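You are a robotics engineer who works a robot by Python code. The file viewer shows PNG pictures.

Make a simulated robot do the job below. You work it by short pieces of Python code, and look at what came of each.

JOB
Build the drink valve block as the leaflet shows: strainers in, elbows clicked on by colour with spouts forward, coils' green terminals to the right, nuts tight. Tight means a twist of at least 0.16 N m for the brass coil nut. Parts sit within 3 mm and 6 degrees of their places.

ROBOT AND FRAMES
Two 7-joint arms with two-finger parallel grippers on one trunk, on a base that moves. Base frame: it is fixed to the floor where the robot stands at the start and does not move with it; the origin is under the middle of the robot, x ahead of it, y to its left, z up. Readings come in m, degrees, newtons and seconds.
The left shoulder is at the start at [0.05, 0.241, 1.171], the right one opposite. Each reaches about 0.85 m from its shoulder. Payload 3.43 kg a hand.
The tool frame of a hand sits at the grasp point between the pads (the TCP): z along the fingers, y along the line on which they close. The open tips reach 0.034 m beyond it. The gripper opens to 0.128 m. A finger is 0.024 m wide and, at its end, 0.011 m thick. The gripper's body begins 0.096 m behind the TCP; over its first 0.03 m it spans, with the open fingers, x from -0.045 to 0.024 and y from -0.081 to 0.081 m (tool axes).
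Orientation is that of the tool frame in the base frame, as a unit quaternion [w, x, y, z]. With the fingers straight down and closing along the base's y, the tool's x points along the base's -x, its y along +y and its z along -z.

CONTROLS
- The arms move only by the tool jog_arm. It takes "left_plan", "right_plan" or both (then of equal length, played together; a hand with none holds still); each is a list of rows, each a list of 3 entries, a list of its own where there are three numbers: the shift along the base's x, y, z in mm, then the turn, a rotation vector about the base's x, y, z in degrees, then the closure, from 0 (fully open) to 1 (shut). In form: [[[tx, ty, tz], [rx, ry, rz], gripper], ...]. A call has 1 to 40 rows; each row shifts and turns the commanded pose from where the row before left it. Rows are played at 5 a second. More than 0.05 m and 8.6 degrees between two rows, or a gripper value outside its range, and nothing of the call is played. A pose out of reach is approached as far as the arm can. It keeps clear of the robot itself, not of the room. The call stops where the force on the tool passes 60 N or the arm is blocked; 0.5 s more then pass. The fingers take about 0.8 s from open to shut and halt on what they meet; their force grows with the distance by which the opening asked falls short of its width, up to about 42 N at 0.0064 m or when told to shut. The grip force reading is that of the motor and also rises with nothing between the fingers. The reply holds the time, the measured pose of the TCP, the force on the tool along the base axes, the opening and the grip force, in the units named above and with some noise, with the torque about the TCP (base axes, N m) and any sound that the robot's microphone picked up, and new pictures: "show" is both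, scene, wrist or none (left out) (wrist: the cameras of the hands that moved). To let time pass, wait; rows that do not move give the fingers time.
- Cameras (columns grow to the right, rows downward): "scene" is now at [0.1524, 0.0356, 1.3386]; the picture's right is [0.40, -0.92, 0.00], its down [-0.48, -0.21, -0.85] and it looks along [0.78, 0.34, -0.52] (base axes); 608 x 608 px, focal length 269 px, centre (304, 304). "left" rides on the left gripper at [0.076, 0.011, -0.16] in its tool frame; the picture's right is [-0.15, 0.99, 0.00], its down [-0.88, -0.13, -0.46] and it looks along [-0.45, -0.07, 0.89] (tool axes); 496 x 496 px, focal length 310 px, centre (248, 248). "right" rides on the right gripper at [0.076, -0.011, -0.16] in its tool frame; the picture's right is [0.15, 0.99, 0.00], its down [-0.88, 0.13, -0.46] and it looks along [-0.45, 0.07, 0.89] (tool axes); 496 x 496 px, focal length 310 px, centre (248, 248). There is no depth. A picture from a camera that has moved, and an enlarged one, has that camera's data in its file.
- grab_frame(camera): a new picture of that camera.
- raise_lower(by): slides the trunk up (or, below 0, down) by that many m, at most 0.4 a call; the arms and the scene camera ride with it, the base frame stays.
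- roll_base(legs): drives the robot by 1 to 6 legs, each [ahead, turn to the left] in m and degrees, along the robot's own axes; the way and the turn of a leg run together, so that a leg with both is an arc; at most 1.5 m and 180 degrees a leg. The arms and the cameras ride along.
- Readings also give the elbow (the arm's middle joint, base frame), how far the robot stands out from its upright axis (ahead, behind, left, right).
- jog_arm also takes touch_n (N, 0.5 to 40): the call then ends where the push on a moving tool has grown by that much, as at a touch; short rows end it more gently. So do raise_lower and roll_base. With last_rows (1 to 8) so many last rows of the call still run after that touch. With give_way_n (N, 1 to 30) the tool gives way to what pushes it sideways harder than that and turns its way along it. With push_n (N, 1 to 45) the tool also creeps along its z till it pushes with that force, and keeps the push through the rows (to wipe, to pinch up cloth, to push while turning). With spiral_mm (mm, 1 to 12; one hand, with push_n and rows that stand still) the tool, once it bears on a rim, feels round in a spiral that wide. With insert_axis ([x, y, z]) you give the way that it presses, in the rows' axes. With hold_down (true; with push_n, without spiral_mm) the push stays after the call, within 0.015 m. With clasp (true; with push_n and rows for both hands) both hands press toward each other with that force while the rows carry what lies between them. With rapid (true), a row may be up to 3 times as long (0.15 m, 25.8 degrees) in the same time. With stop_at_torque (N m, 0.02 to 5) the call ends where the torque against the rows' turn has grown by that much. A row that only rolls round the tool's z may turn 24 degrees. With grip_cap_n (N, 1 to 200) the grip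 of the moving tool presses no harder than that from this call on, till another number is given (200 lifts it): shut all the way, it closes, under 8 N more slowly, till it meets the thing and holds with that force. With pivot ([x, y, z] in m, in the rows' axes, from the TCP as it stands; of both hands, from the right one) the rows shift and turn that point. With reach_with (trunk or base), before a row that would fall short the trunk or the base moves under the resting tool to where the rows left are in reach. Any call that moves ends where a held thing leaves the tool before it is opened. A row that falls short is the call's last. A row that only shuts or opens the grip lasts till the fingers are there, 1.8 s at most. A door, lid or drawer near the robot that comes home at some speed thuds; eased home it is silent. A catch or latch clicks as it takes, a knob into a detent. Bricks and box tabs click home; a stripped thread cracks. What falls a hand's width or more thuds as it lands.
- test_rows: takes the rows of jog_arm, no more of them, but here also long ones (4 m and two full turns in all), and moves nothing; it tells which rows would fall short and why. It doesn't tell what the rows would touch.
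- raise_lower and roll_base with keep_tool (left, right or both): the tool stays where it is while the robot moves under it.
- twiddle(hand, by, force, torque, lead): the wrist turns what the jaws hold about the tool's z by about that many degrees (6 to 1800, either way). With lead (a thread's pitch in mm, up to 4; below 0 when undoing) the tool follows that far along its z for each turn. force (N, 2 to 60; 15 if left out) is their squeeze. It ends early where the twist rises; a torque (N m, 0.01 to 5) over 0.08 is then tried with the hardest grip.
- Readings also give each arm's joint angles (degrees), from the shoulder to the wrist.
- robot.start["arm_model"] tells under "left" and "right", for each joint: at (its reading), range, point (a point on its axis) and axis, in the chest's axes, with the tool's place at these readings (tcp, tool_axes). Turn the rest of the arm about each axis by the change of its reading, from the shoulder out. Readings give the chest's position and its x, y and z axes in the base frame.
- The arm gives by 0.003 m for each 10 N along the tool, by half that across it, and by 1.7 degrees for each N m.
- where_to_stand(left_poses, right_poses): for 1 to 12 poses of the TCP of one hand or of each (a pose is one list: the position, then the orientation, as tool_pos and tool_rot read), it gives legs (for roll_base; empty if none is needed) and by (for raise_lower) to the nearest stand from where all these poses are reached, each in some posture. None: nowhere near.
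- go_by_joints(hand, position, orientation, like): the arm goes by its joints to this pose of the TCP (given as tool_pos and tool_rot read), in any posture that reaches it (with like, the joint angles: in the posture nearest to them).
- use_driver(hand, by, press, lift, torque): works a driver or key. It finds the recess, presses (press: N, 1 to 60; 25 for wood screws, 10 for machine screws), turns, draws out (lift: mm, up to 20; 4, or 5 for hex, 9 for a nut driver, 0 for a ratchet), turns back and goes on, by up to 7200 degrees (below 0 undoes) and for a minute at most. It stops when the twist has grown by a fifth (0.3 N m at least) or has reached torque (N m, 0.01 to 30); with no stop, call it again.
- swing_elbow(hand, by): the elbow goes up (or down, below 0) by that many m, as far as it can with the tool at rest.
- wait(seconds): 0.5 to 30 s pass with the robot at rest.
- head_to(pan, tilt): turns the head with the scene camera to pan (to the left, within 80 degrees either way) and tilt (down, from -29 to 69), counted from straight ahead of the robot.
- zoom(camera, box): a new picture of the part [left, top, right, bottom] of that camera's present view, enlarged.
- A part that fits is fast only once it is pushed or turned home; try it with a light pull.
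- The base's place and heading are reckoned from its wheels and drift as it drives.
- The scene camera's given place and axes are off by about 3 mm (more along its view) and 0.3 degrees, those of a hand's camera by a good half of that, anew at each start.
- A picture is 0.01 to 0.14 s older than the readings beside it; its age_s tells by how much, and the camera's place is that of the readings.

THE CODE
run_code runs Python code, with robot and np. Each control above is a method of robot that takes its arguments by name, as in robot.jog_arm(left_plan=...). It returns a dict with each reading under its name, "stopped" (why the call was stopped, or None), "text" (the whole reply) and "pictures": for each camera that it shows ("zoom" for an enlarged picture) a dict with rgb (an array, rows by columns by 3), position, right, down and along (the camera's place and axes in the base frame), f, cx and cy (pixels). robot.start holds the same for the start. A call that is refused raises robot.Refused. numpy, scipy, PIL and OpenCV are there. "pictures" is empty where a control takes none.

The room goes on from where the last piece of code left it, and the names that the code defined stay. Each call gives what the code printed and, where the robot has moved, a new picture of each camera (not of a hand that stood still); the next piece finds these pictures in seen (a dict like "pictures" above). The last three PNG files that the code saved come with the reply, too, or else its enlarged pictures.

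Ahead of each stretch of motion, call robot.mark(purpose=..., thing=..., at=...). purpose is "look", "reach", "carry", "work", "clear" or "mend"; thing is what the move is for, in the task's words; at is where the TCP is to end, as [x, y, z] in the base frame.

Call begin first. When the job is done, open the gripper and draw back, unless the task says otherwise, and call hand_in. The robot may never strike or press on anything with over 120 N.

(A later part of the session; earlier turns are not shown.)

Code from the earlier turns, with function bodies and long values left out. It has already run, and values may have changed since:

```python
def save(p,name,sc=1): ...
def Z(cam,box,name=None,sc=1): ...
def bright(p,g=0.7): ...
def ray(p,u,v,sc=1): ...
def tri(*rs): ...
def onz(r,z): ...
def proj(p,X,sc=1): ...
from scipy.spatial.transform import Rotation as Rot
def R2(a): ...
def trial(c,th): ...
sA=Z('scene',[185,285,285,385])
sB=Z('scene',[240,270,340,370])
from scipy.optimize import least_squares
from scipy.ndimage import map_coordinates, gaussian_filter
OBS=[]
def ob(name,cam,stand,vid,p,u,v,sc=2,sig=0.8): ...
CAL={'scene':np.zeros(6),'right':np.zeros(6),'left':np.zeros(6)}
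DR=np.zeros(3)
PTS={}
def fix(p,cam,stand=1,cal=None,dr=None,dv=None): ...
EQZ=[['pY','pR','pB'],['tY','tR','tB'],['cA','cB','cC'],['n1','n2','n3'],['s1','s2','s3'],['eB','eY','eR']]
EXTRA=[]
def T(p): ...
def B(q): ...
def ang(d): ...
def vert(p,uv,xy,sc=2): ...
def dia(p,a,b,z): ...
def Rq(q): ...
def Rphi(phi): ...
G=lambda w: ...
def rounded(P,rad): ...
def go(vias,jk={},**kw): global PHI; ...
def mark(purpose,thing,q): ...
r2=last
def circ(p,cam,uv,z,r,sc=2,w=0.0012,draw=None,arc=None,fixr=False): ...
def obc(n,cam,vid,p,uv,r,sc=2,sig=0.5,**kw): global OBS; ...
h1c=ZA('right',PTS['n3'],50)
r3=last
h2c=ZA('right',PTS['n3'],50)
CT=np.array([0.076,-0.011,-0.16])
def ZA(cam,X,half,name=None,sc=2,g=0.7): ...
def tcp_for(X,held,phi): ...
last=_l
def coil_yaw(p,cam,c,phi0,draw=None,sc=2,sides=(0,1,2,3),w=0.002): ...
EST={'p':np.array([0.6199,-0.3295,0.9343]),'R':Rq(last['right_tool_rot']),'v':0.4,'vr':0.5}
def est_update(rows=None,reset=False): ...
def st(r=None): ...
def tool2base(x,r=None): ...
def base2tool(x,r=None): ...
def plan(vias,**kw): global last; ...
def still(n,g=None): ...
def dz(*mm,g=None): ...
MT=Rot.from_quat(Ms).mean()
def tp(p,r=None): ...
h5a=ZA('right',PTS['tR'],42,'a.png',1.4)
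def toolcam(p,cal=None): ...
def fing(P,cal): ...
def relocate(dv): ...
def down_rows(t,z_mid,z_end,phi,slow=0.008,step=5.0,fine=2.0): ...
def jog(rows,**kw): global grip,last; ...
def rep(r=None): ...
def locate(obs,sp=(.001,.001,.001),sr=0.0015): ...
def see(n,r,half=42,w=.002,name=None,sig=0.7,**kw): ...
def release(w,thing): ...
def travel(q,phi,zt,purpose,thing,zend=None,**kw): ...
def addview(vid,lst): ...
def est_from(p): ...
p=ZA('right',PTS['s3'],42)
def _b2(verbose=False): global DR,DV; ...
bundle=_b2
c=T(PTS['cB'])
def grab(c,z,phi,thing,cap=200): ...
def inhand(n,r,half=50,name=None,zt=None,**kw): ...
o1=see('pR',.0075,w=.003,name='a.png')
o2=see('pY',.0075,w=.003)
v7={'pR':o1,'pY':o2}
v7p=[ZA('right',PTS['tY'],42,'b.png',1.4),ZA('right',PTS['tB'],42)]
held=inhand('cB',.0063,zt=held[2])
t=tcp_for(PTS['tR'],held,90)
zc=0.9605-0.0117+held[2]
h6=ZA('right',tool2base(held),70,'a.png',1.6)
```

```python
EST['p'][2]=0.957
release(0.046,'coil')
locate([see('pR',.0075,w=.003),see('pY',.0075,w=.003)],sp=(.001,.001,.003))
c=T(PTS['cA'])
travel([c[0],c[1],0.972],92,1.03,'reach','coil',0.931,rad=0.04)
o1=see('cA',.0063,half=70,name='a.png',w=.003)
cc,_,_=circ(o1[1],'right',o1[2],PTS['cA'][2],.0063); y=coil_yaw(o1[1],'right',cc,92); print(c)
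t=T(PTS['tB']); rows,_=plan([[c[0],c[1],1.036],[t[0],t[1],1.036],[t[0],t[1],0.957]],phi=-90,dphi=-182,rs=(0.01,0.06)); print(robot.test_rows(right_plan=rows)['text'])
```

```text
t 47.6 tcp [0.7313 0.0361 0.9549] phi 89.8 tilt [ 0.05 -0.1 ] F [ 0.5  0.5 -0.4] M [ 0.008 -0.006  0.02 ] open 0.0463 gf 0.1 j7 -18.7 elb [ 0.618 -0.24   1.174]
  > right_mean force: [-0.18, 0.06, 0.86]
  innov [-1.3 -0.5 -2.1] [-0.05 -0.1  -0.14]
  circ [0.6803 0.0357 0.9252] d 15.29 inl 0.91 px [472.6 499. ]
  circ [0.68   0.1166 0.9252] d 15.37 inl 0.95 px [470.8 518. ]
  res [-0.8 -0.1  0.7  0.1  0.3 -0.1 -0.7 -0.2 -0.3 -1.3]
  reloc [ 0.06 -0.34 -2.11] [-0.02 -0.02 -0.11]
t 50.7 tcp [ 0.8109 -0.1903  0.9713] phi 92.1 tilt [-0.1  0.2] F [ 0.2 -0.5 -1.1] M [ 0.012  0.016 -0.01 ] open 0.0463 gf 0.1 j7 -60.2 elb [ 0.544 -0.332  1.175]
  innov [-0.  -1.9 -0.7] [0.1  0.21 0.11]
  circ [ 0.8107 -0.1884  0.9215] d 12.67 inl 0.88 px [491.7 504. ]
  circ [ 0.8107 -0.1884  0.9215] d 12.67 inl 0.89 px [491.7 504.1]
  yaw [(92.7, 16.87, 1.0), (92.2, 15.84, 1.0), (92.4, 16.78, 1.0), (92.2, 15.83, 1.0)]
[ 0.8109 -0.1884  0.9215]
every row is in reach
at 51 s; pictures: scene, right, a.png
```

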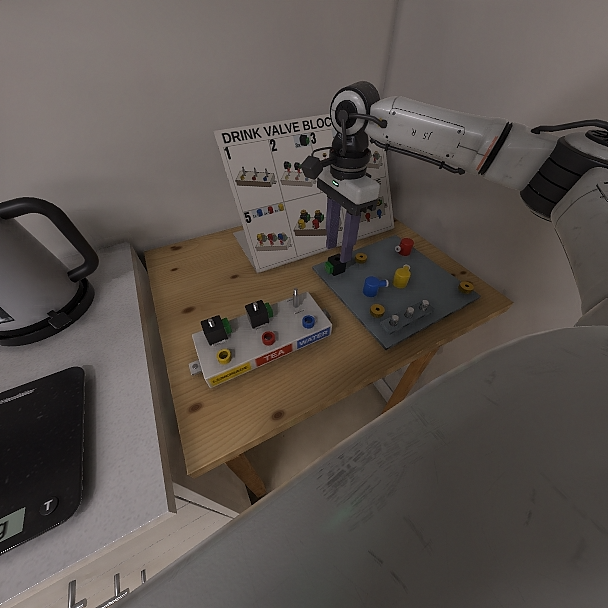

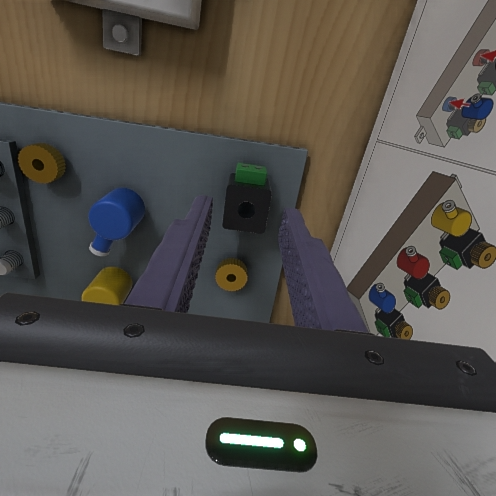

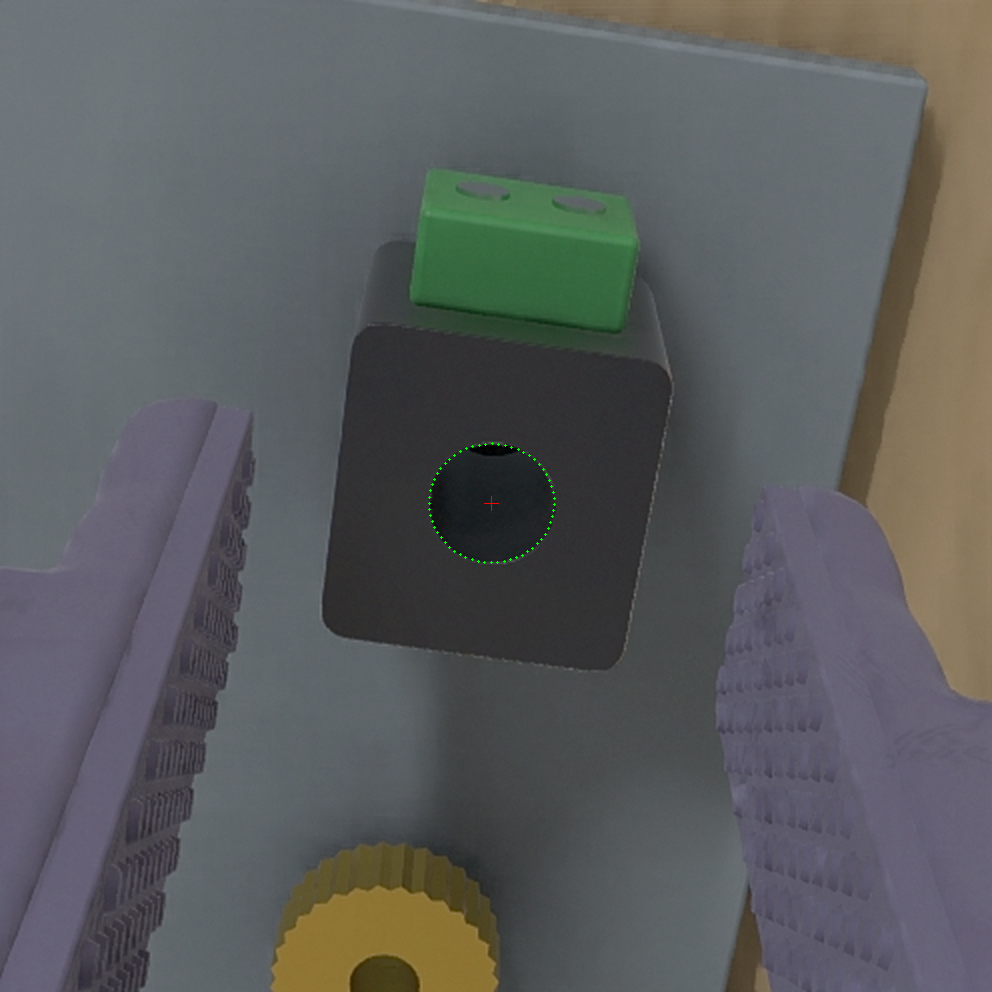

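```python
v8=[('cA',o1),('n1',see('n1',.00425)),('n2',see('n2',.00425))]; addview('r8',v8); locate([o for _,o in v8])
addview('r7',list(v7.items())); ob('tY','right',1,'r7',v7p[0],338,366,1.4,0.7)
grab(c,c[2]+0.009,92.3,'coil')
held=inhand('cA',.0063)
assert abs(last['right_opening']-0.0312)<0.001
t=tcp_for(PTS['tB'],held,-90)
travel([t[0],t[1],1.016],-90,1.036,'carry','coil',0.957,v=0.034,acc=0.006,dphi=-182,rs=(0.03,0.004),rad=0.04)
h=ZA('right',tool2base(held),130,'b.png',1.6)
o1=see('pB',.0075,w=.003,name='a.png'); print(T(PTS['pB']))
```

```text
circ [ 0.81   -0.2586  0.9035] d 8.62 inl 1.00 px [487.4 496.1]
  circ [ 0.6567 -0.1882  0.9035] d 8.60 inl 1.00 px [449.9 506.4]
  res [ 0.6  0.1  0.  -0.8 -0.4  0.6  0.2  0.1  0.3 -0.3  1.1  1.5]
  reloc [0.13 0.12 0.28] [-0.03  0.09  0.13]
t 52.1 tcp [ 0.8113 -0.1889  0.9294] phi 92.1 tilt [-0.1  0.2] F [0.  0.5 0. ] M [0.012 0.016 0.01 ] open 0.0463 gf 0.1 j7 -60.1 elb [ 0.546 -0.33   1.159]
  innov [ 0.5 -0.5 -1.1] [ 0.1   0.21 -0.19]
t 53.1 tcp [ 0.8111 -0.1889  0.9293] phi 92.1 tilt [ 0.41 -0.05] F [-0.7  0.1 -0.3] M [0.02 0.01 0.01] open 0.0312 gf 41.2 j7 -59.7 elb [ 0.548 -0.331  1.162]
  > right_mean force: [-0.04, 0.03, 0.19]
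  innov [ 0.2 -0.5 -1.1] [ 0.21 -0.37 -0.18]
  circ [ 0.8111 -0.1892  0.9215] d 12.73 inl 0.93 px [509.2 512. ]
  held [-0.82  0.16  8.9 ]
t 59.0 tcp [ 0.7317 -0.0439  1.0157] phi -89.9 tilt [-0.31  0.11] F [-0.1 -0.3 -1.5] M [0.006 0.008 0.01 ] open 0.0312 gf 42.3 j7 151.9 elb [ 0.577 -0.297  1.212]
  innov [-1.1  0.6 -0.3] [-0.11  0.31  0.1 ]
  circ [ 0.6811 -0.0441  0.9252] d 15.32 inl 0.93 px [487.1 501.3]
[ 0.6808 -0.0437  0.9252]
at 59 s; pictures: scene, right, b.png, a.png
```

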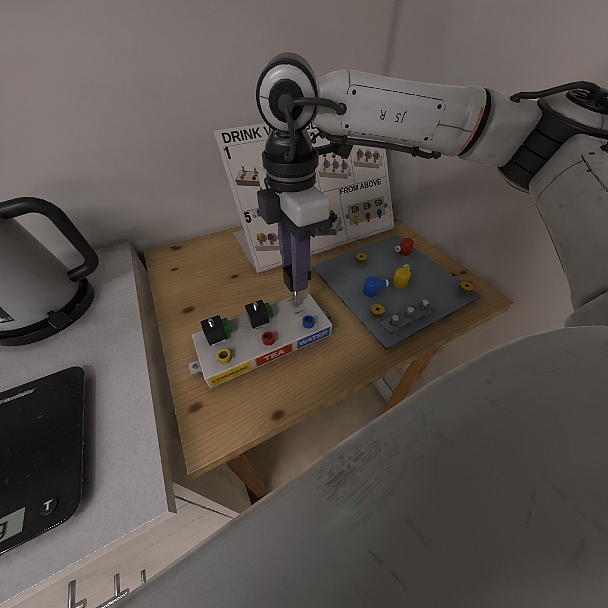

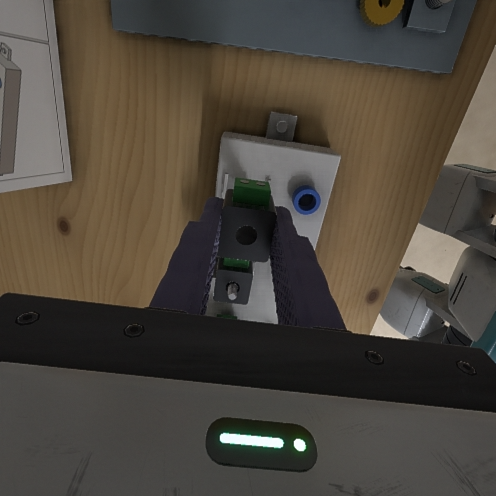

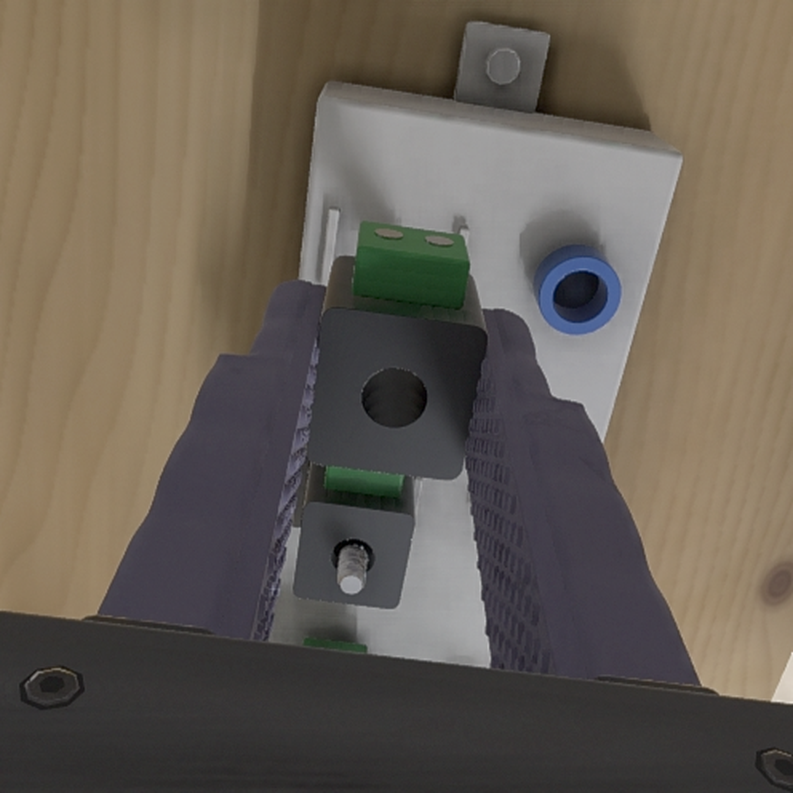

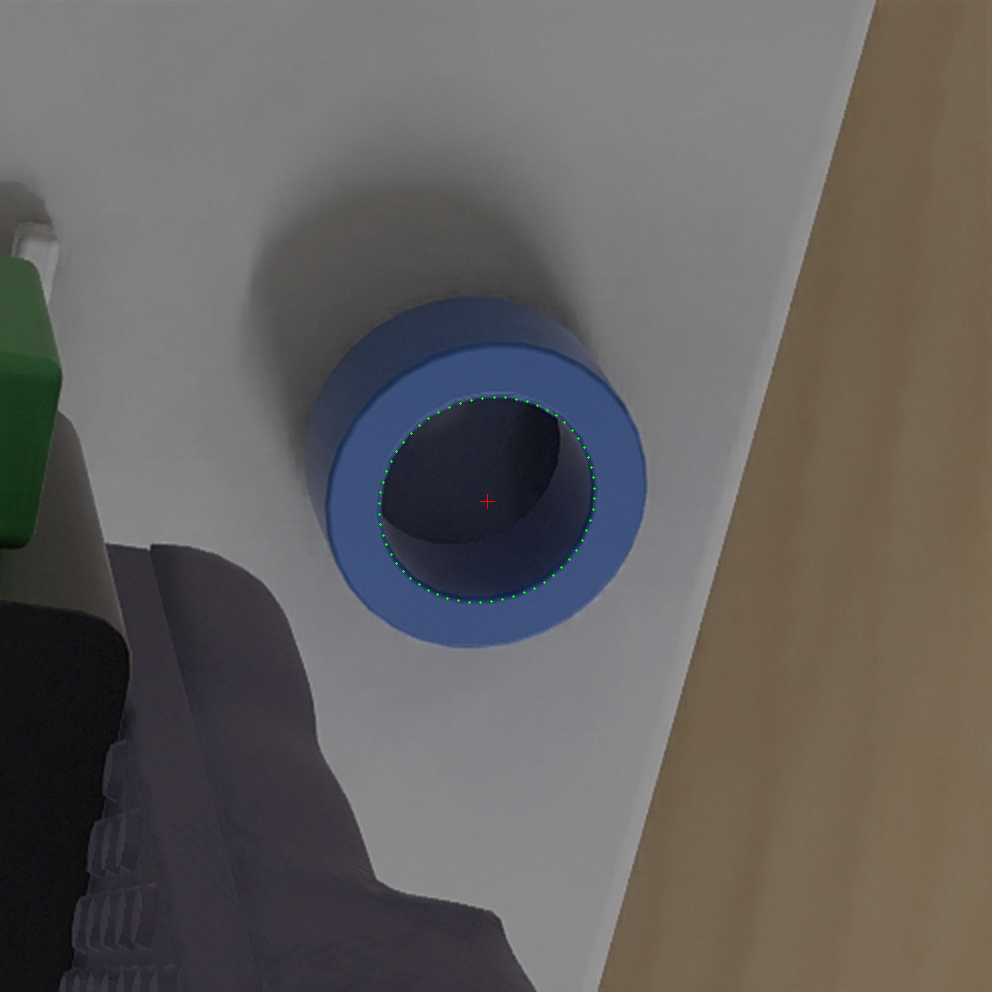

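```python
locate([o1,(PTS['tR'],h,np.array([351,583])*2/1.6,0.7)])
held=inhand('cA',.0063,zt=held[2]); t=tcp_for(PTS['tB'],held,-90)
zc=0.9595-0.0117+held[2]
mark('carry','coil',[t[0],t[1],zc])
jog(down_rows(t,1.008,zc-0.002,-90),touch_n=6)
h6=ZA('right',tool2base(held),70,'a.png',1.6); print(zc,proj(toolcam(h6),held-[0,0,0.0117],1.6))
sn=ZA('scene',PTS['n2'],25,'b.png',1.4)
```

```text
res [-0.3 -0.1  1.1  0.5 -0.6  0.1 -0.1  0.2  0.1  0.5]
  reloc [-0.46  0.51 -0.11] [0.02 0.   0.04]
  circ [ 0.7321 -0.0431  1.007 ] d 12.89 inl 0.99 px [489.8 512.4]
  held [-0.84  0.19  8.9 ]
t 62.5 tcp [ 0.7316 -0.0447  0.9543] phi -90.2 tilt [-0.31  0.11] F [-1.2  2.   0.3] M [0.033 0.025 0.03 ] open 0.0312 gf 41.4 j7 152.4 elb [ 0.578 -0.298  1.183]
  innov [-1.2 -0.2 -0.4] [-0.11  0.31 -0.15]
0.9566967599648959 [398.2589 444.1543]
at 63 s; pictures: scene, right, a.png, b.png
```

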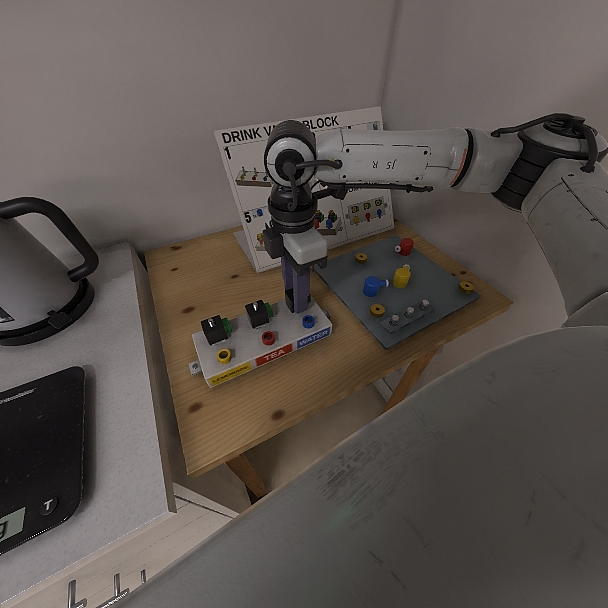

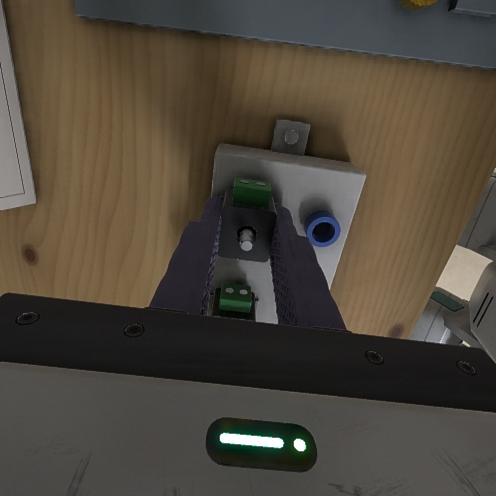

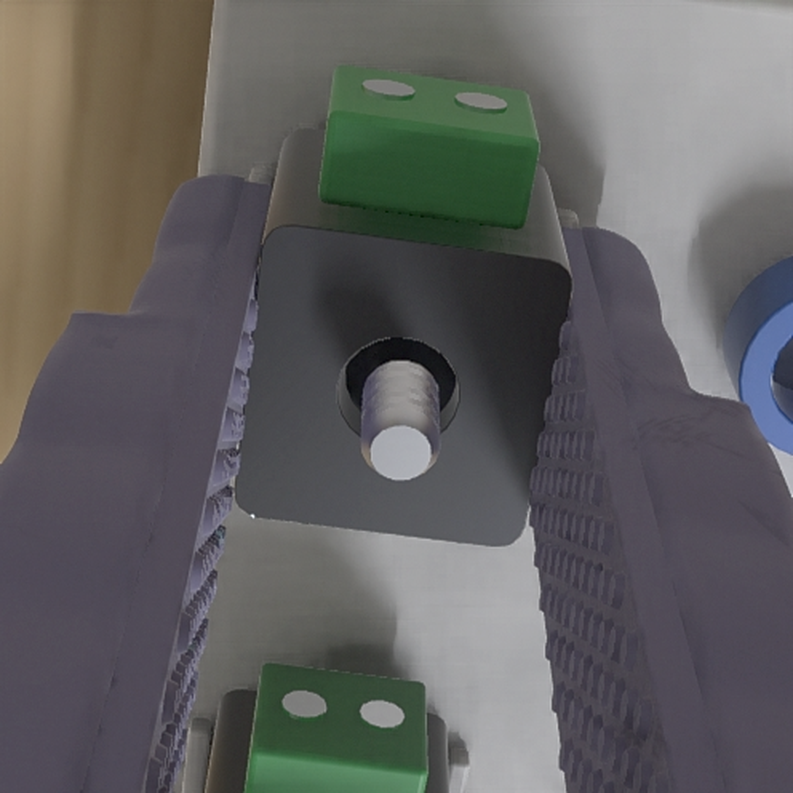

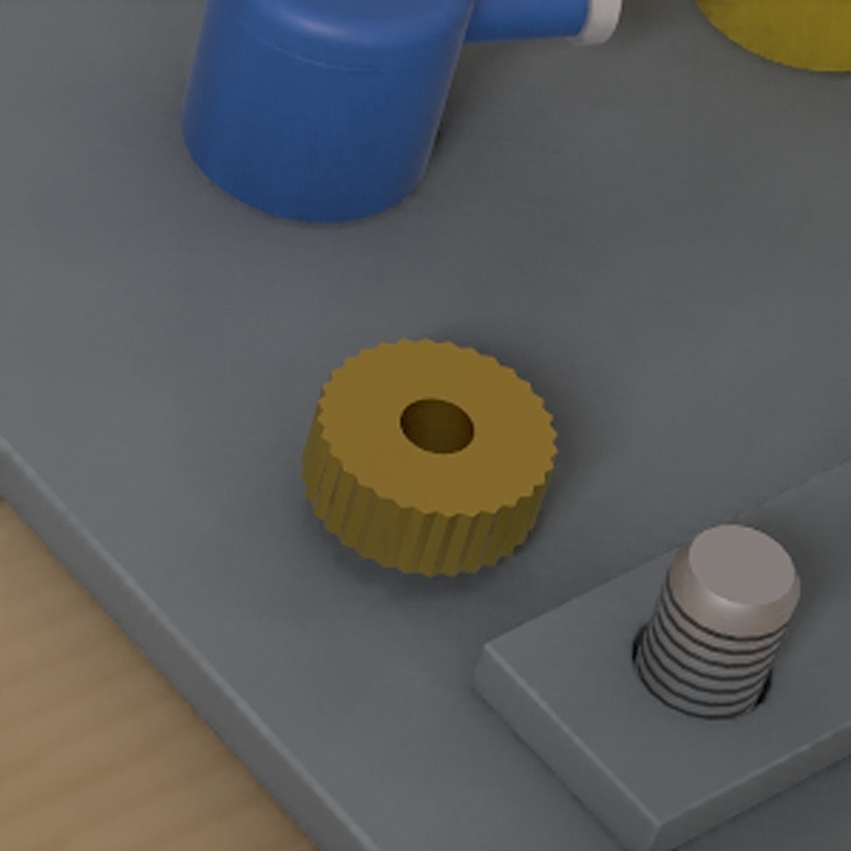

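```python
release(0.044,'coil')
c=T(PTS['n1'])
travel([c[0],c[1],0.958],30,1.03,'reach','brass coil nut',0.9255,rad=0.04,dphi=120,rs=(0.035,0.005))
o1=see('n1',.00425,half=70,name='a.png',w=.003); print(c)
s7=ZA('scene',PTS['tR'],60,'b.png',1.8)
```

```text
t 63.4 tcp [ 0.7331 -0.0447  0.9553] phi -90.3 tilt [-0.31  0.11] F [0.2 0.1 0. ] M [ 0.025 -0.033 -0.03 ] open 0.0443 gf 0.0 j7 152.3 elb [ 0.578 -0.301  1.181]
  > right_mean force: [-0.72, 0.66, 0.14]
  innov [ 0.3 -0.2  0.6] [-0.1   0.29 -0.24]
t 67.5 tcp [ 0.8108 -0.261   0.9576] phi 29.9 tilt [ 0.2  -0.36] F [-0.6 -0.   0.1] M [ 0.05  -0.001  0.   ] open 0.0443 gf 0.1 j7 -8.3 elb [ 0.528 -0.351  1.176]
  innov [ 0.6 -2.5 -0.4] [-0.16 -0.38 -0.06]
  circ [ 0.8091 -0.2584  0.9035] d 8.56 inl 1.00 px [505.1 497.9]
[ 0.8102 -0.2585  0.9035]
at 68 s; pictures: scene, right, a.png, b.png
```

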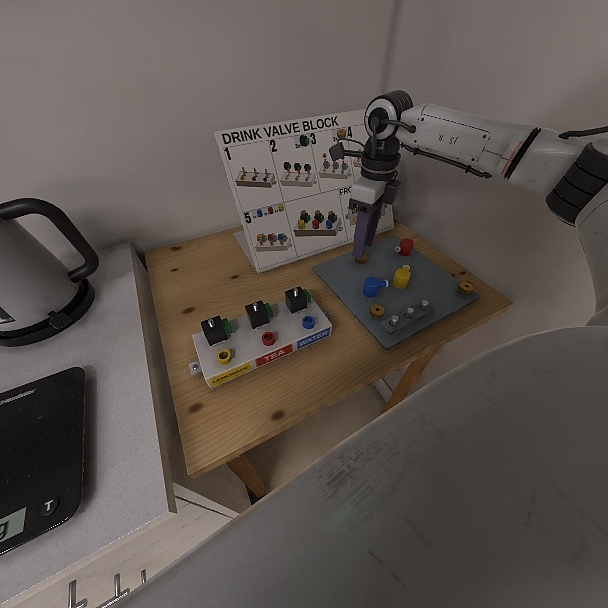

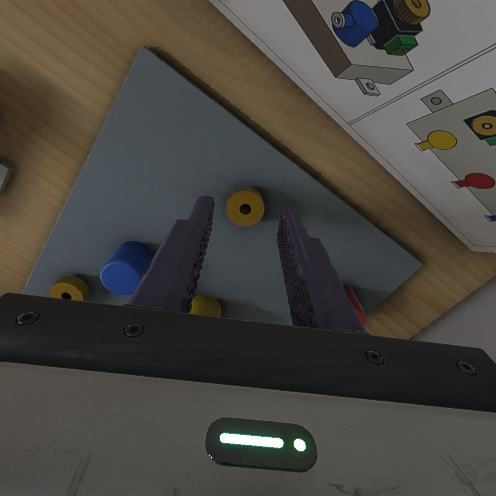

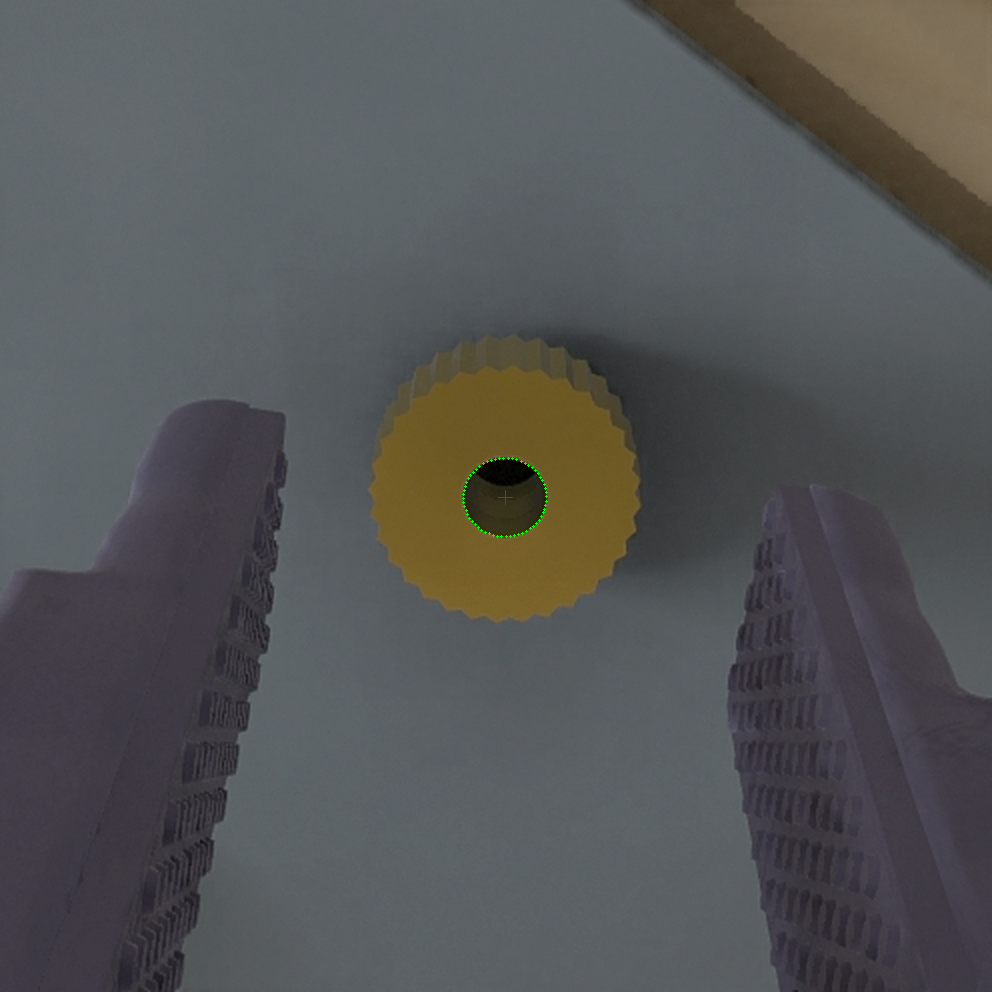

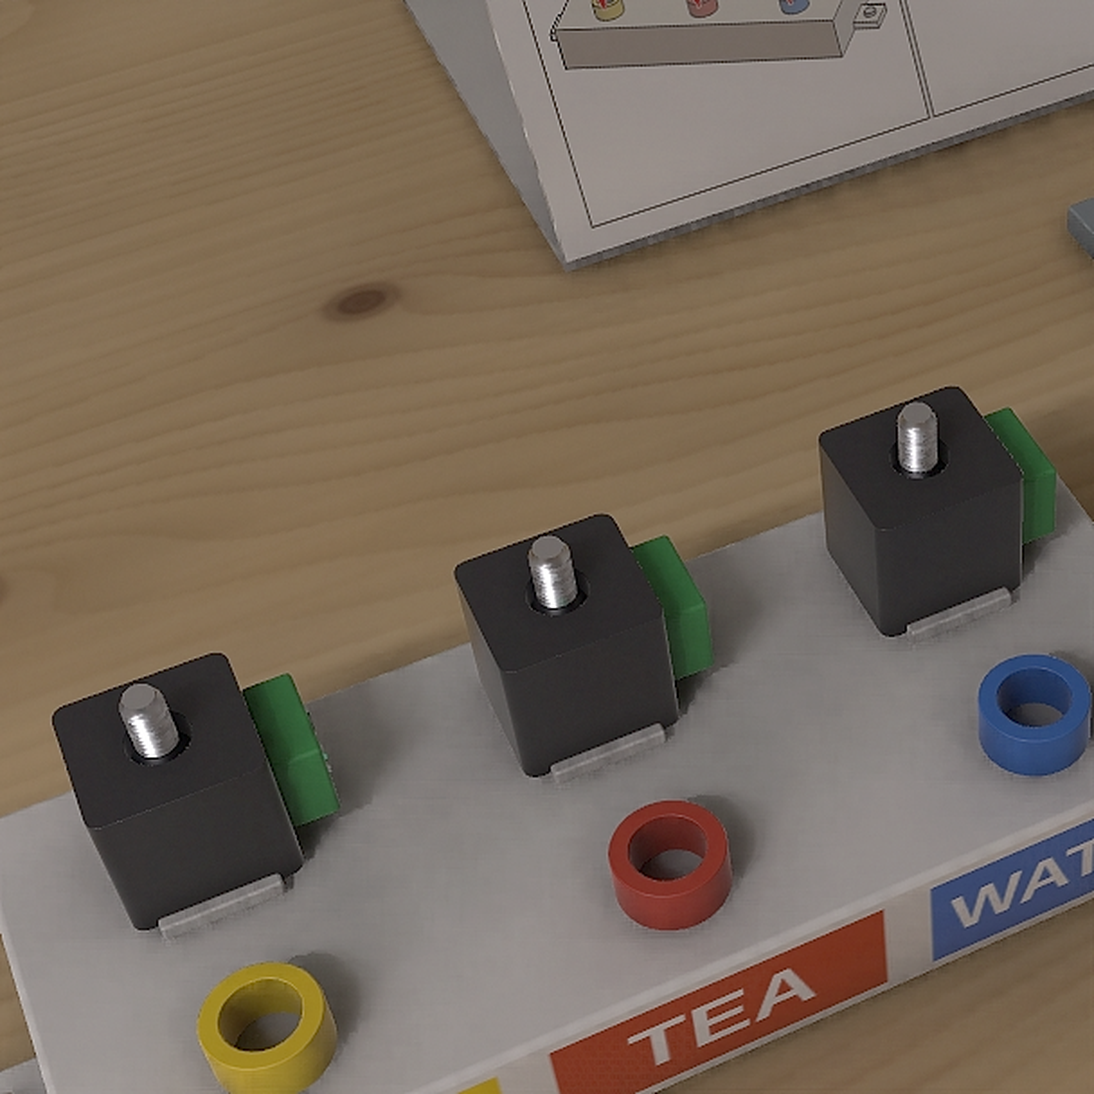

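```python
def nutfit(q,c,R0=0.0137):
    im=gaussian_filter((np.asarray(q['rgb'],float)/255)**0.6,(0.8,0.8,0)); a=np.linspace(0,2*np.pi,720,endpoint=False); e=np.stack([np.cos(a),np.sin(a),0*a],1)
    rr=R0+np.linspace(-.001,.001,81); X=c+e[:,None,:]*rr[None,:,None]; U=proj(q,X)-.5
    I=np.stack([map_coordinates(im[...,k],[U[...,1],U[...,0]],order=1,mode='nearest') for k in range(3)],-1)
    gr=gaussian_filter(np.linalg.norm(np.gradient(I,axis=1),axis=-1),(0.5,2)); E=X[np.arange(len(a)),gr.argmax(1)]
    d=np.linalg.norm(E[:,:2]-c[:2],axis=1); N=20+np.abs(np.fft.rfft(d))[20:60].argmax()
    def f(x):
        D=E[:,:2]-x[:2]; th=np.arctan2(D[:,1],D[:,0]); return (np.linalg.norm(D,axis=1)-x[2]-x[3]*np.cos(N*th)-x[4]*np.sin(N*th))*1e4
    s=least_squares(f,[c[0],c[1],R0,0,0],loss='cauchy',x_scale=1e-3)
    print('  nut N',N,'D %.3f'%(s.x[2]*2000),'amp %.2f'%(np.hypot(*s.x[3:])*1000),'dc',((s.x[:2]-c[:2])*1000).round(2),'inl',np.mean(np.abs(s.fun)<1.5).round(2)); return np.r_[s.x[:2],c[2]],s.x[2]
bundle()
for p,vid,n in [(v8[1][1][1],'r8','n1'),(v8[2][1][1],'r8','n2'),(tp(h2c,r3),'r3','n3'),(tp(h1c,r2),'r2','n3')]:
    nutfit(fix(p,'right',dv=DV[vid]),PTS[n])
q=fix(o1[1],'right'); nutfit(q,onz(ray(q,*o1[2],2),PTS['n1'][2])); print(T(PTS['n1']),T(PTS['tY']),CAL['right'])
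```

```text
cost 17.930204998984202 n 260
  nut N 32 D 27.411 amp 0.28 dc [ 0.03 -0.03] inl 1.0
  nut N 32 D 27.330 amp 0.28 dc [-0.02  0.02] inl 0.94
  nut N 32 D 27.404 amp 0.29 dc [ 0.02 -0.  ] inl 1.0
  nut N 32 D 27.412 amp 0.28 dc [0.   0.01] inl 1.0
  nut N 32 D 27.334 amp 0.24 dc [0.03 0.05] inl 0.97
[ 0.8101 -0.2587  0.9037] [0.7331 0.1159 0.9596] [ 0.0009 -0.0005 -0.0001  0.0005 -0.     -0.0013]
at 68 s; pictures: none, as the robot has not moved
```

```python
def nut3d(guess,name=None,half=55):
    p=ZA('right',tool2base(guess),half,name); X=tool2base(guess); q=fix(p,'right')
    cc,_,_=circ(p,'right',proj(q,X,2),X[2],.0043,w=.0025,draw=name)
    cc,R=nutfit(q,cc); cc=q['position']+(cc-q['position'])*0.0137/R; h=base2tool(cc); print('  nut in tool',(h*1000).round(2)); return h
def pick_nut(n,phi):
    h=nut3d(base2tool(PTS[n])); e=T(PTS[n]-tool2base(h)); print('shift',e*1000); assert np.linalg.norm(e)<0.004
    EST['p']=EST['p']+e; EST['v']=0.02; c=T(PTS[n])
    grab(c,c[2]+0.0225,phi,'brass coil nut')
    return nut3d(np.array([0,0,0.0225]),'b.png')
held=pick_nut('n1',30)
assert abs(last['right_opening']-0.027)<0.002
t=tcp_for(PTS['tY'],held,150)
travel([t[0],t[1],1.004],150,1.022,'carry','brass coil nut',0.994,v=0.034,acc=0.006,dphi=120,rs=(0.03,0.004),rad=0.04)
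o1=see('pY',.0075,w=.002); o2=see('pR',.0075,w=.002); print(T(PTS['pY']),T(PTS['pR']))
held=nut3d(held,'a.png'); s8=ZA('scene',PTS['tY'],35,'c.png',1.4)
```

```text
circ [ 0.8091 -0.2584  0.9037] d 8.59 inl 1.00 px [507.5 498.4]
  nut N 32 D 27.354 amp 0.26 dc [0.04 0.03] inl 0.98
  nut in tool [-0.92 -0.85 54.68]
shift [ 1.0219 -0.2504  0.3578]
t 68.8 tcp [ 0.8088 -0.2599  0.925 ] phi 29.8 tilt [ 0.1  -0.24] F [-0.2  0.2  0.1] M [ 0.01 -0.02  0.  ] open 0.0443 gf 0.2 j7 -7.9 elb [ 0.52  -0.353  1.165]
  innov [-1.3 -1.2 -1.2] [-0.13 -0.22 -0.22]
t 69.7 tcp [ 0.8091 -0.26    0.9249] phi 29.8 tilt [-0.11  0.01] F [-0.9 -1.5  1.4] M [0.014 0.002 0.06 ] open 0.027 gf 42.5 j7 -8.3 elb [ 0.523 -0.349  1.164]
  > right_mean force: [0.1, -0.24, -0.01]
  innov [-1.  -1.2 -1.2] [-0.05  0.12 -0.19]
  circ [ 0.8109 -0.2583  0.9035] d 8.58 inl 1.00 px [510.7 478. ]
  nut N 32 D 27.253 amp 0.27 dc [0.02 0.03] inl 0.86
  nut in tool [ 0.64  0.05 23.48]
t 74.2 tcp [0.7338 0.1158 1.0046] phi 149.9 tilt [0.16 0.03] F [-0.  -0.4 -1.4] M [ 0.002 -0.014 -0.04 ] open 0.027 gf 42.4 j7 -74.0 elb [ 0.643 -0.17   1.201]
  innov [0.2 0.2 0.6] [ 0.12 -0.11 -0.05]
  circ [0.6809 0.1163 0.9253] d 15.01 inl 0.81 px [482.4 487.5]
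  circ [0.6808 0.0363 0.9253] d 15.12 inl 0.89 px [490.7 480.3]
[0.681  0.1161 0.9253] [0.6809 0.0362 0.9253]
  circ [0.7331 0.1159 0.9806] d 8.65 inl 1.00 px [483.7 486.8]
  nut N 32 D 27.371 amp 0.27 dc [-0.01 -0.  ] inl 0.79
  nut in tool [ 0.56  0.05 23.67]
at 74 s; pictures: scene, right, b.png, a.png, c.png
```

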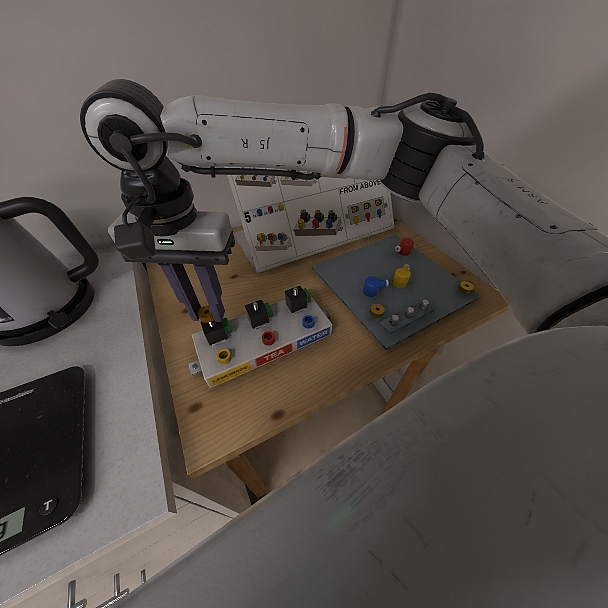

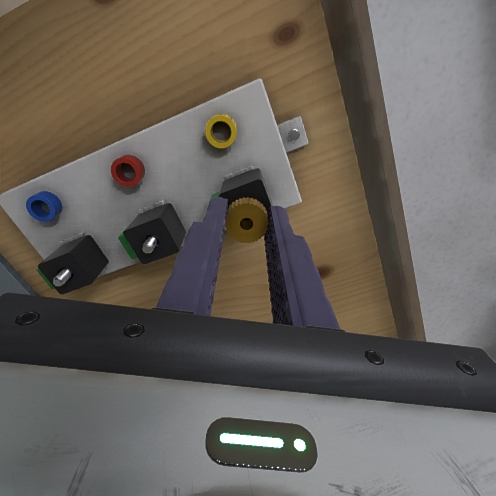

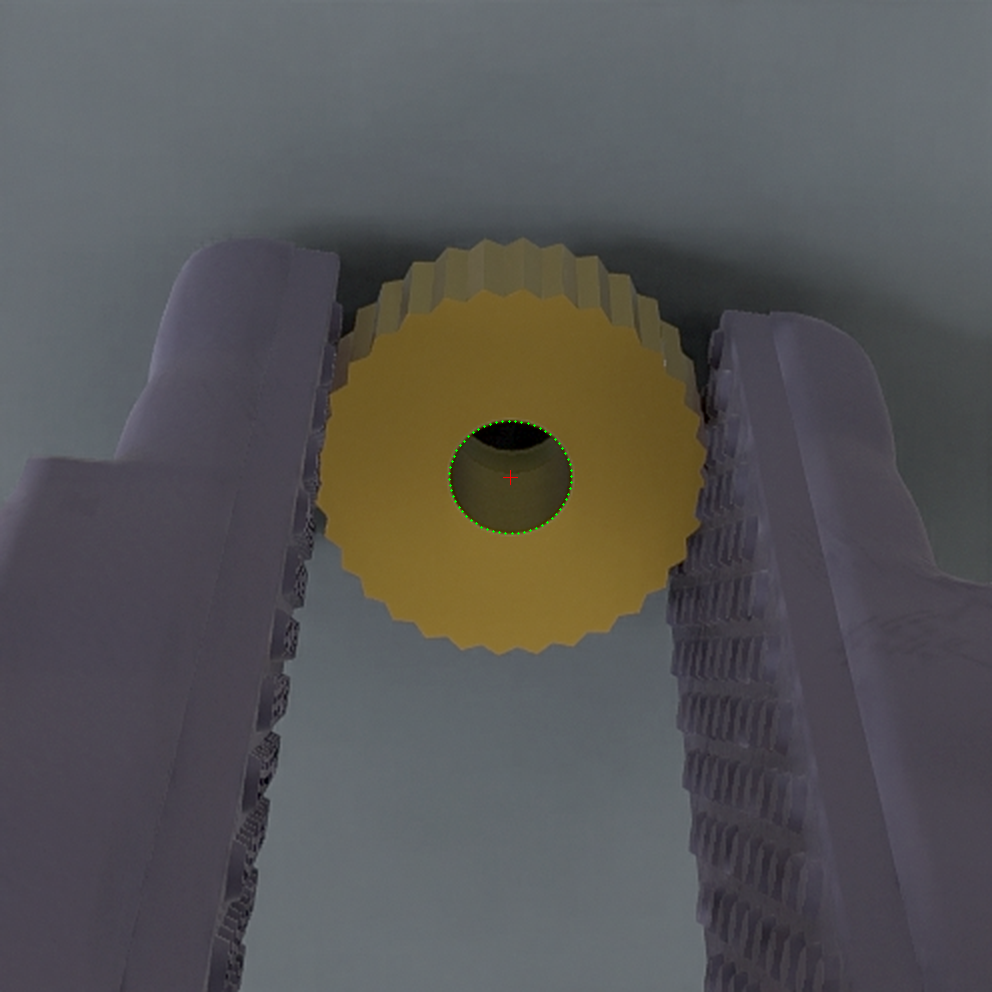

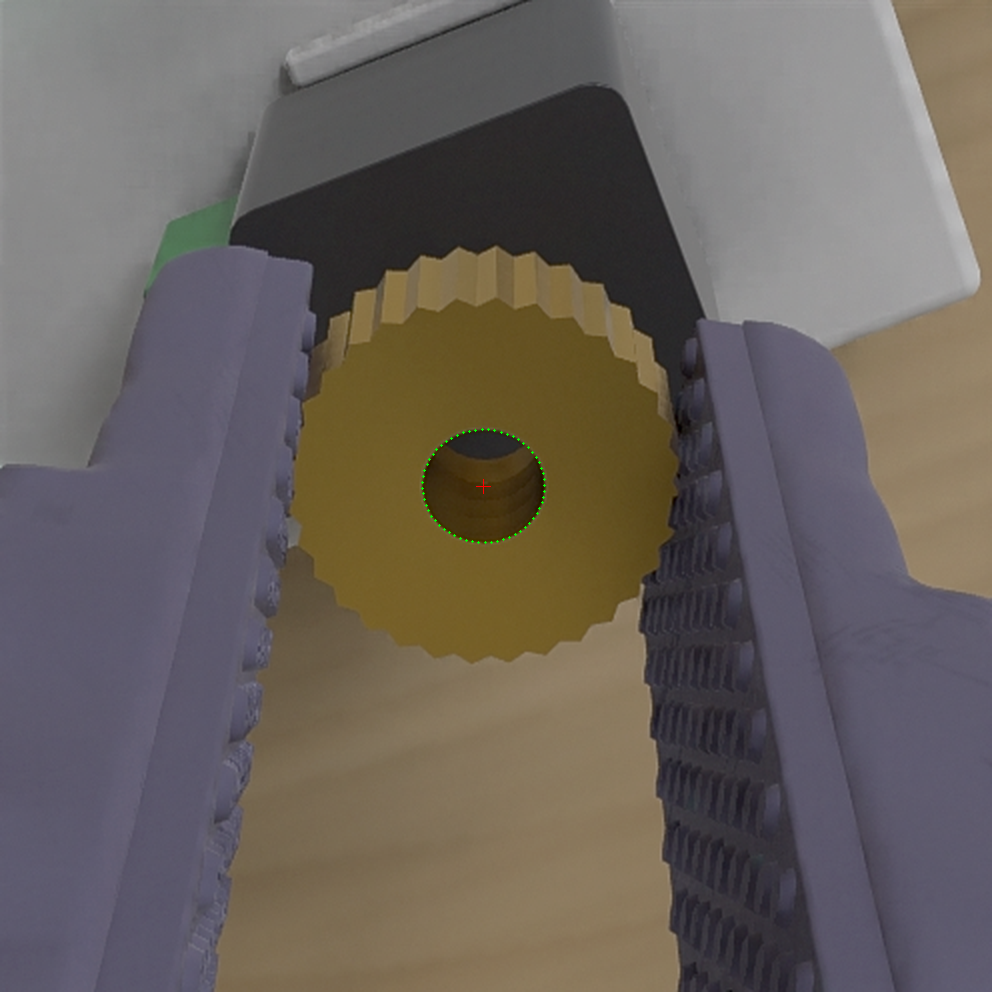

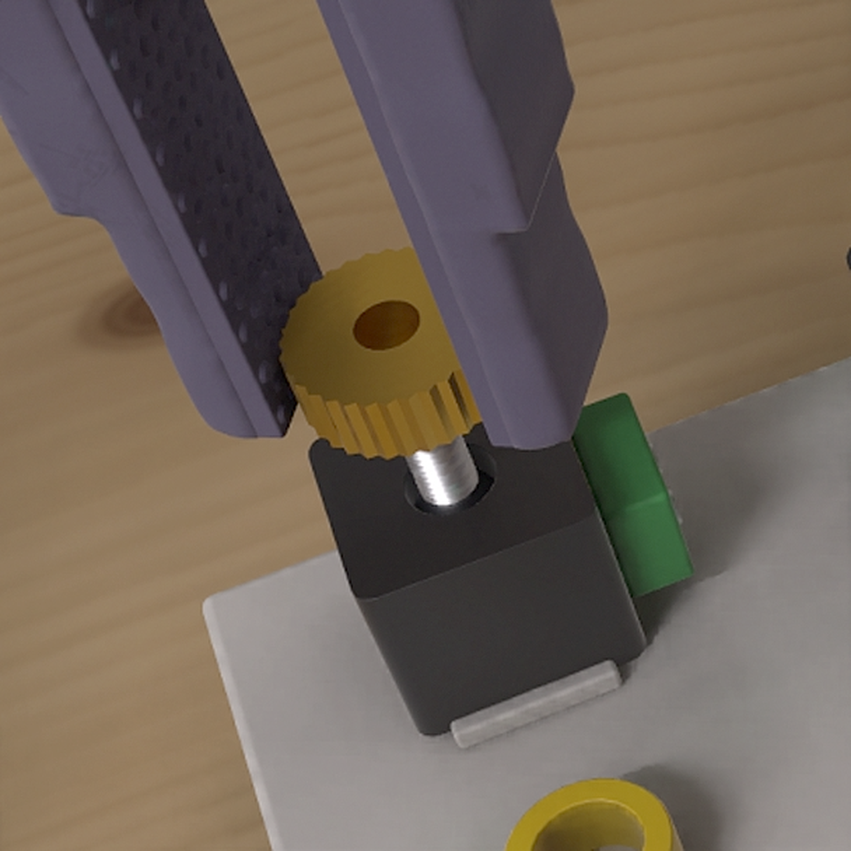

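```python
o3=see('pB',.0075,w=.002); locate([o1,o2,o3])
t=tcp_for(PTS['tY'],held,150)
mark('carry','brass coil nut',[t[0],t[1],0.993])
jog(down_rows(t,1.001,0.987,150,slow=0.02,fine=1.5),touch_n=4)
def ports(names=('pY','pR','pB'),sp=(.001,.001,.003)):
    import io,contextlib
    with contextlib.redirect_stdout(io.StringIO()): oo=[see(n,.0075,w=.003) for n in names]
    locate(oo,sp=sp); print('  est',st())
ports()
h=nut3d(held,'a.png'); print(T(tool2base(h)),T(PTS['tY'])); s8=ZA('scene',PTS['tY'],35,'c.png',1.4)
```

```text
circ [ 0.6809 -0.0437  0.9253] d 15.16 inl 0.91 px [478.1 483.2]
  res [-0.1 -0.1  0.2  0.5 -0.2 -0.5  0.2 -0.   0.   0.  -0.  -0.5]
  reloc [ 0.13 -0.16  0.03] [ 0.   -0.   -0.04]
t 76.9 tcp [0.7338 0.1148 0.9914] phi 149.9 tilt [ 0.25 -0.03] F [0.4 0.8 0.4] M [-0.001 -0.05  -0.04 ] open 0.0269 gf 42.1 j7 -73.8 elb [ 0.642 -0.169  1.194]
  > stopped in row 11 (right hand): the force on the tool changed by as much as was asked; the commanded pose now lies on the row's line, as far along as the tool got
  res [-0.   0.2  0.5  0.2 -0.4 -0.5 -0.1  0.3  0.2  0.  -0.  -1.1]
  reloc [0.08 0.22 0.61] [ 0.  -0.  -0.1]
  est (array([0.7336, 0.1158, 0.992 ]), np.float64(149.9015975008915), array([0.0037, 0.0021]))
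  circ [0.7332 0.1162 0.9683] d 8.68 inl 0.98 px [492.8 495.8]
  nut N 32 D 27.383 amp 0.28 dc [ 0.   -0.02] inl 0.77
  nut in tool [ 0.5   0.05 23.79]
[0.7332 0.1161 0.9682] [0.7331 0.1159 0.9596]
at 77 s; pictures: scene, right, a.png, c.png
```

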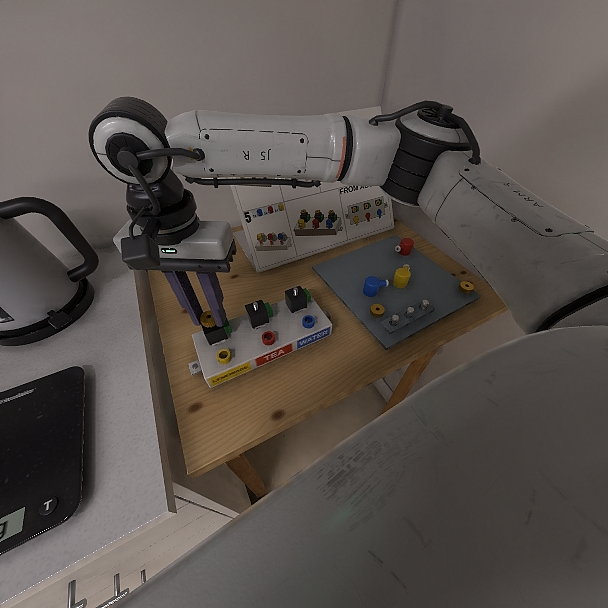

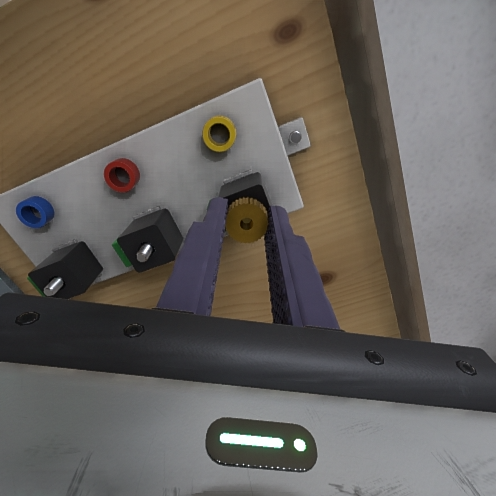

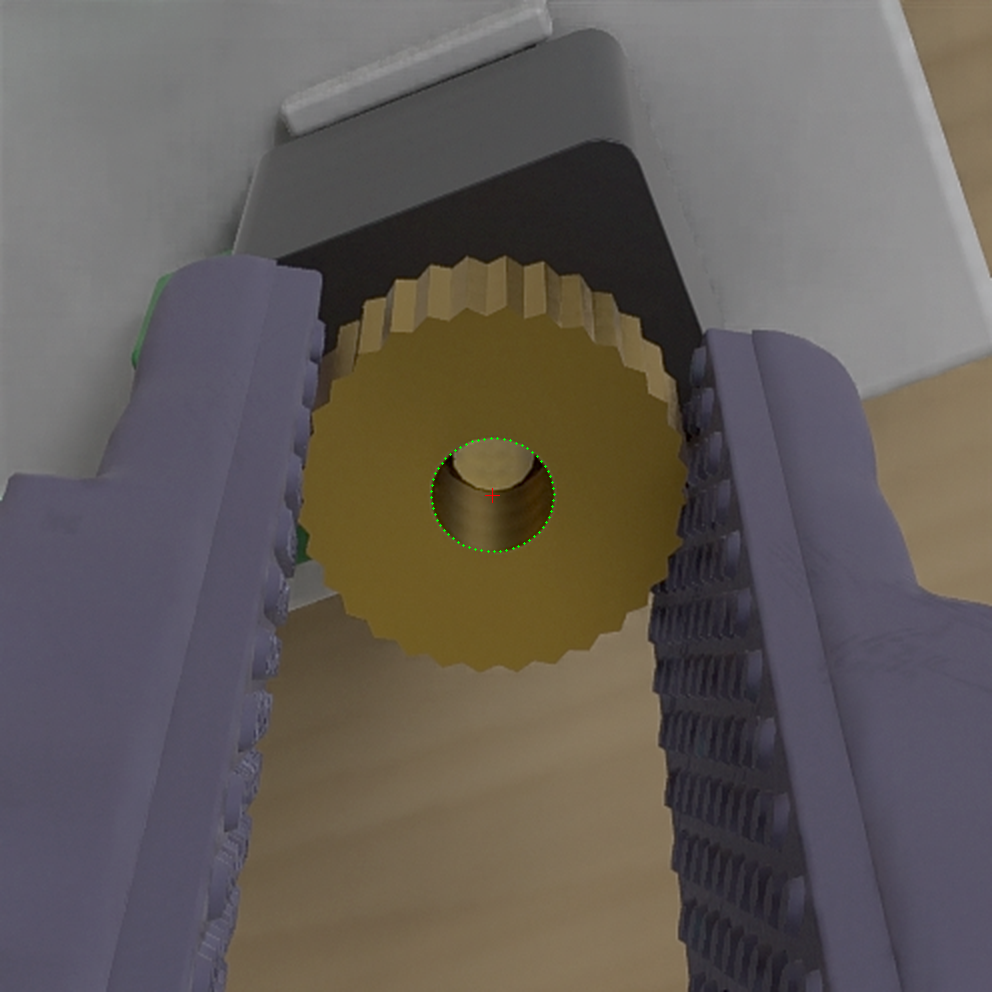

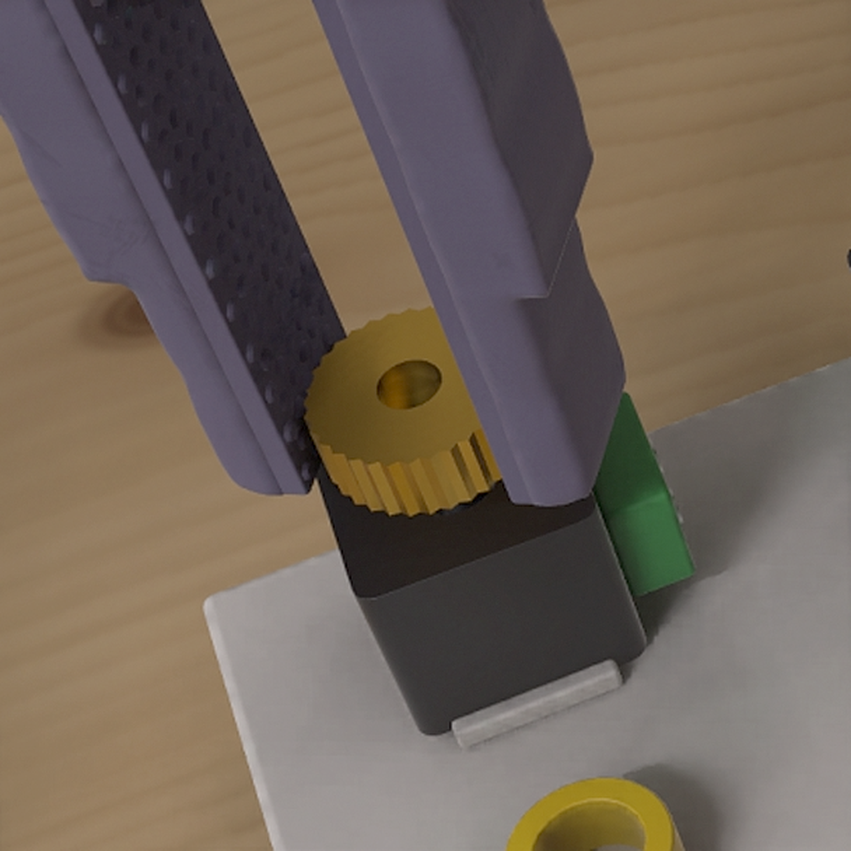

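```python
for p,cam,dv,n in [(h5a,'right',DV['r5'],'tR'),(sA,'scene',DV['s1'],'tY'),(sB,'scene',DV['s1'],'tB'),(ZA('right',PTS['tR'],42,'a.png',2),'right',None,'tR')]:
    q=fix(p,cam,dv=dv); d=q['position']-PTS[n]; d[2]=0; d/=np.linalg.norm(d); acc=0
    zs=np.linspace(-.0115,-.002,200); fr=np.linspace(0.7,3.2,251)
    for a in (-50,-35,-20,20,35,50):
        e=Rot.from_euler('z',a,degrees=True).apply(d); X=PTS[n]+e*0.004+zs[:,None]*[0,0,1]; U=proj(q,X)-.5
        I=map_coordinates(np.asarray(p['rgb'],float).mean(2),[U[:,1],U[:,0]],order=3); I=I-np.polyval(np.polyfit(zs,I,3),zs); I*=np.hanning(200)
        acc=acc+np.abs(np.exp(2j*np.pi*zs[None]*1000/fr[:,None])@I)
    print(n,fr[acc.argmax()],acc.max()/acc.mean())
```

```text
tR 1.26 2.7107043468300187
tY 1.2799999999999998 1.7140669069617984
tB 1.26 1.9679143292273567
tR 2.02 1.580798107250938
at 77 s; pictures: a.png
```

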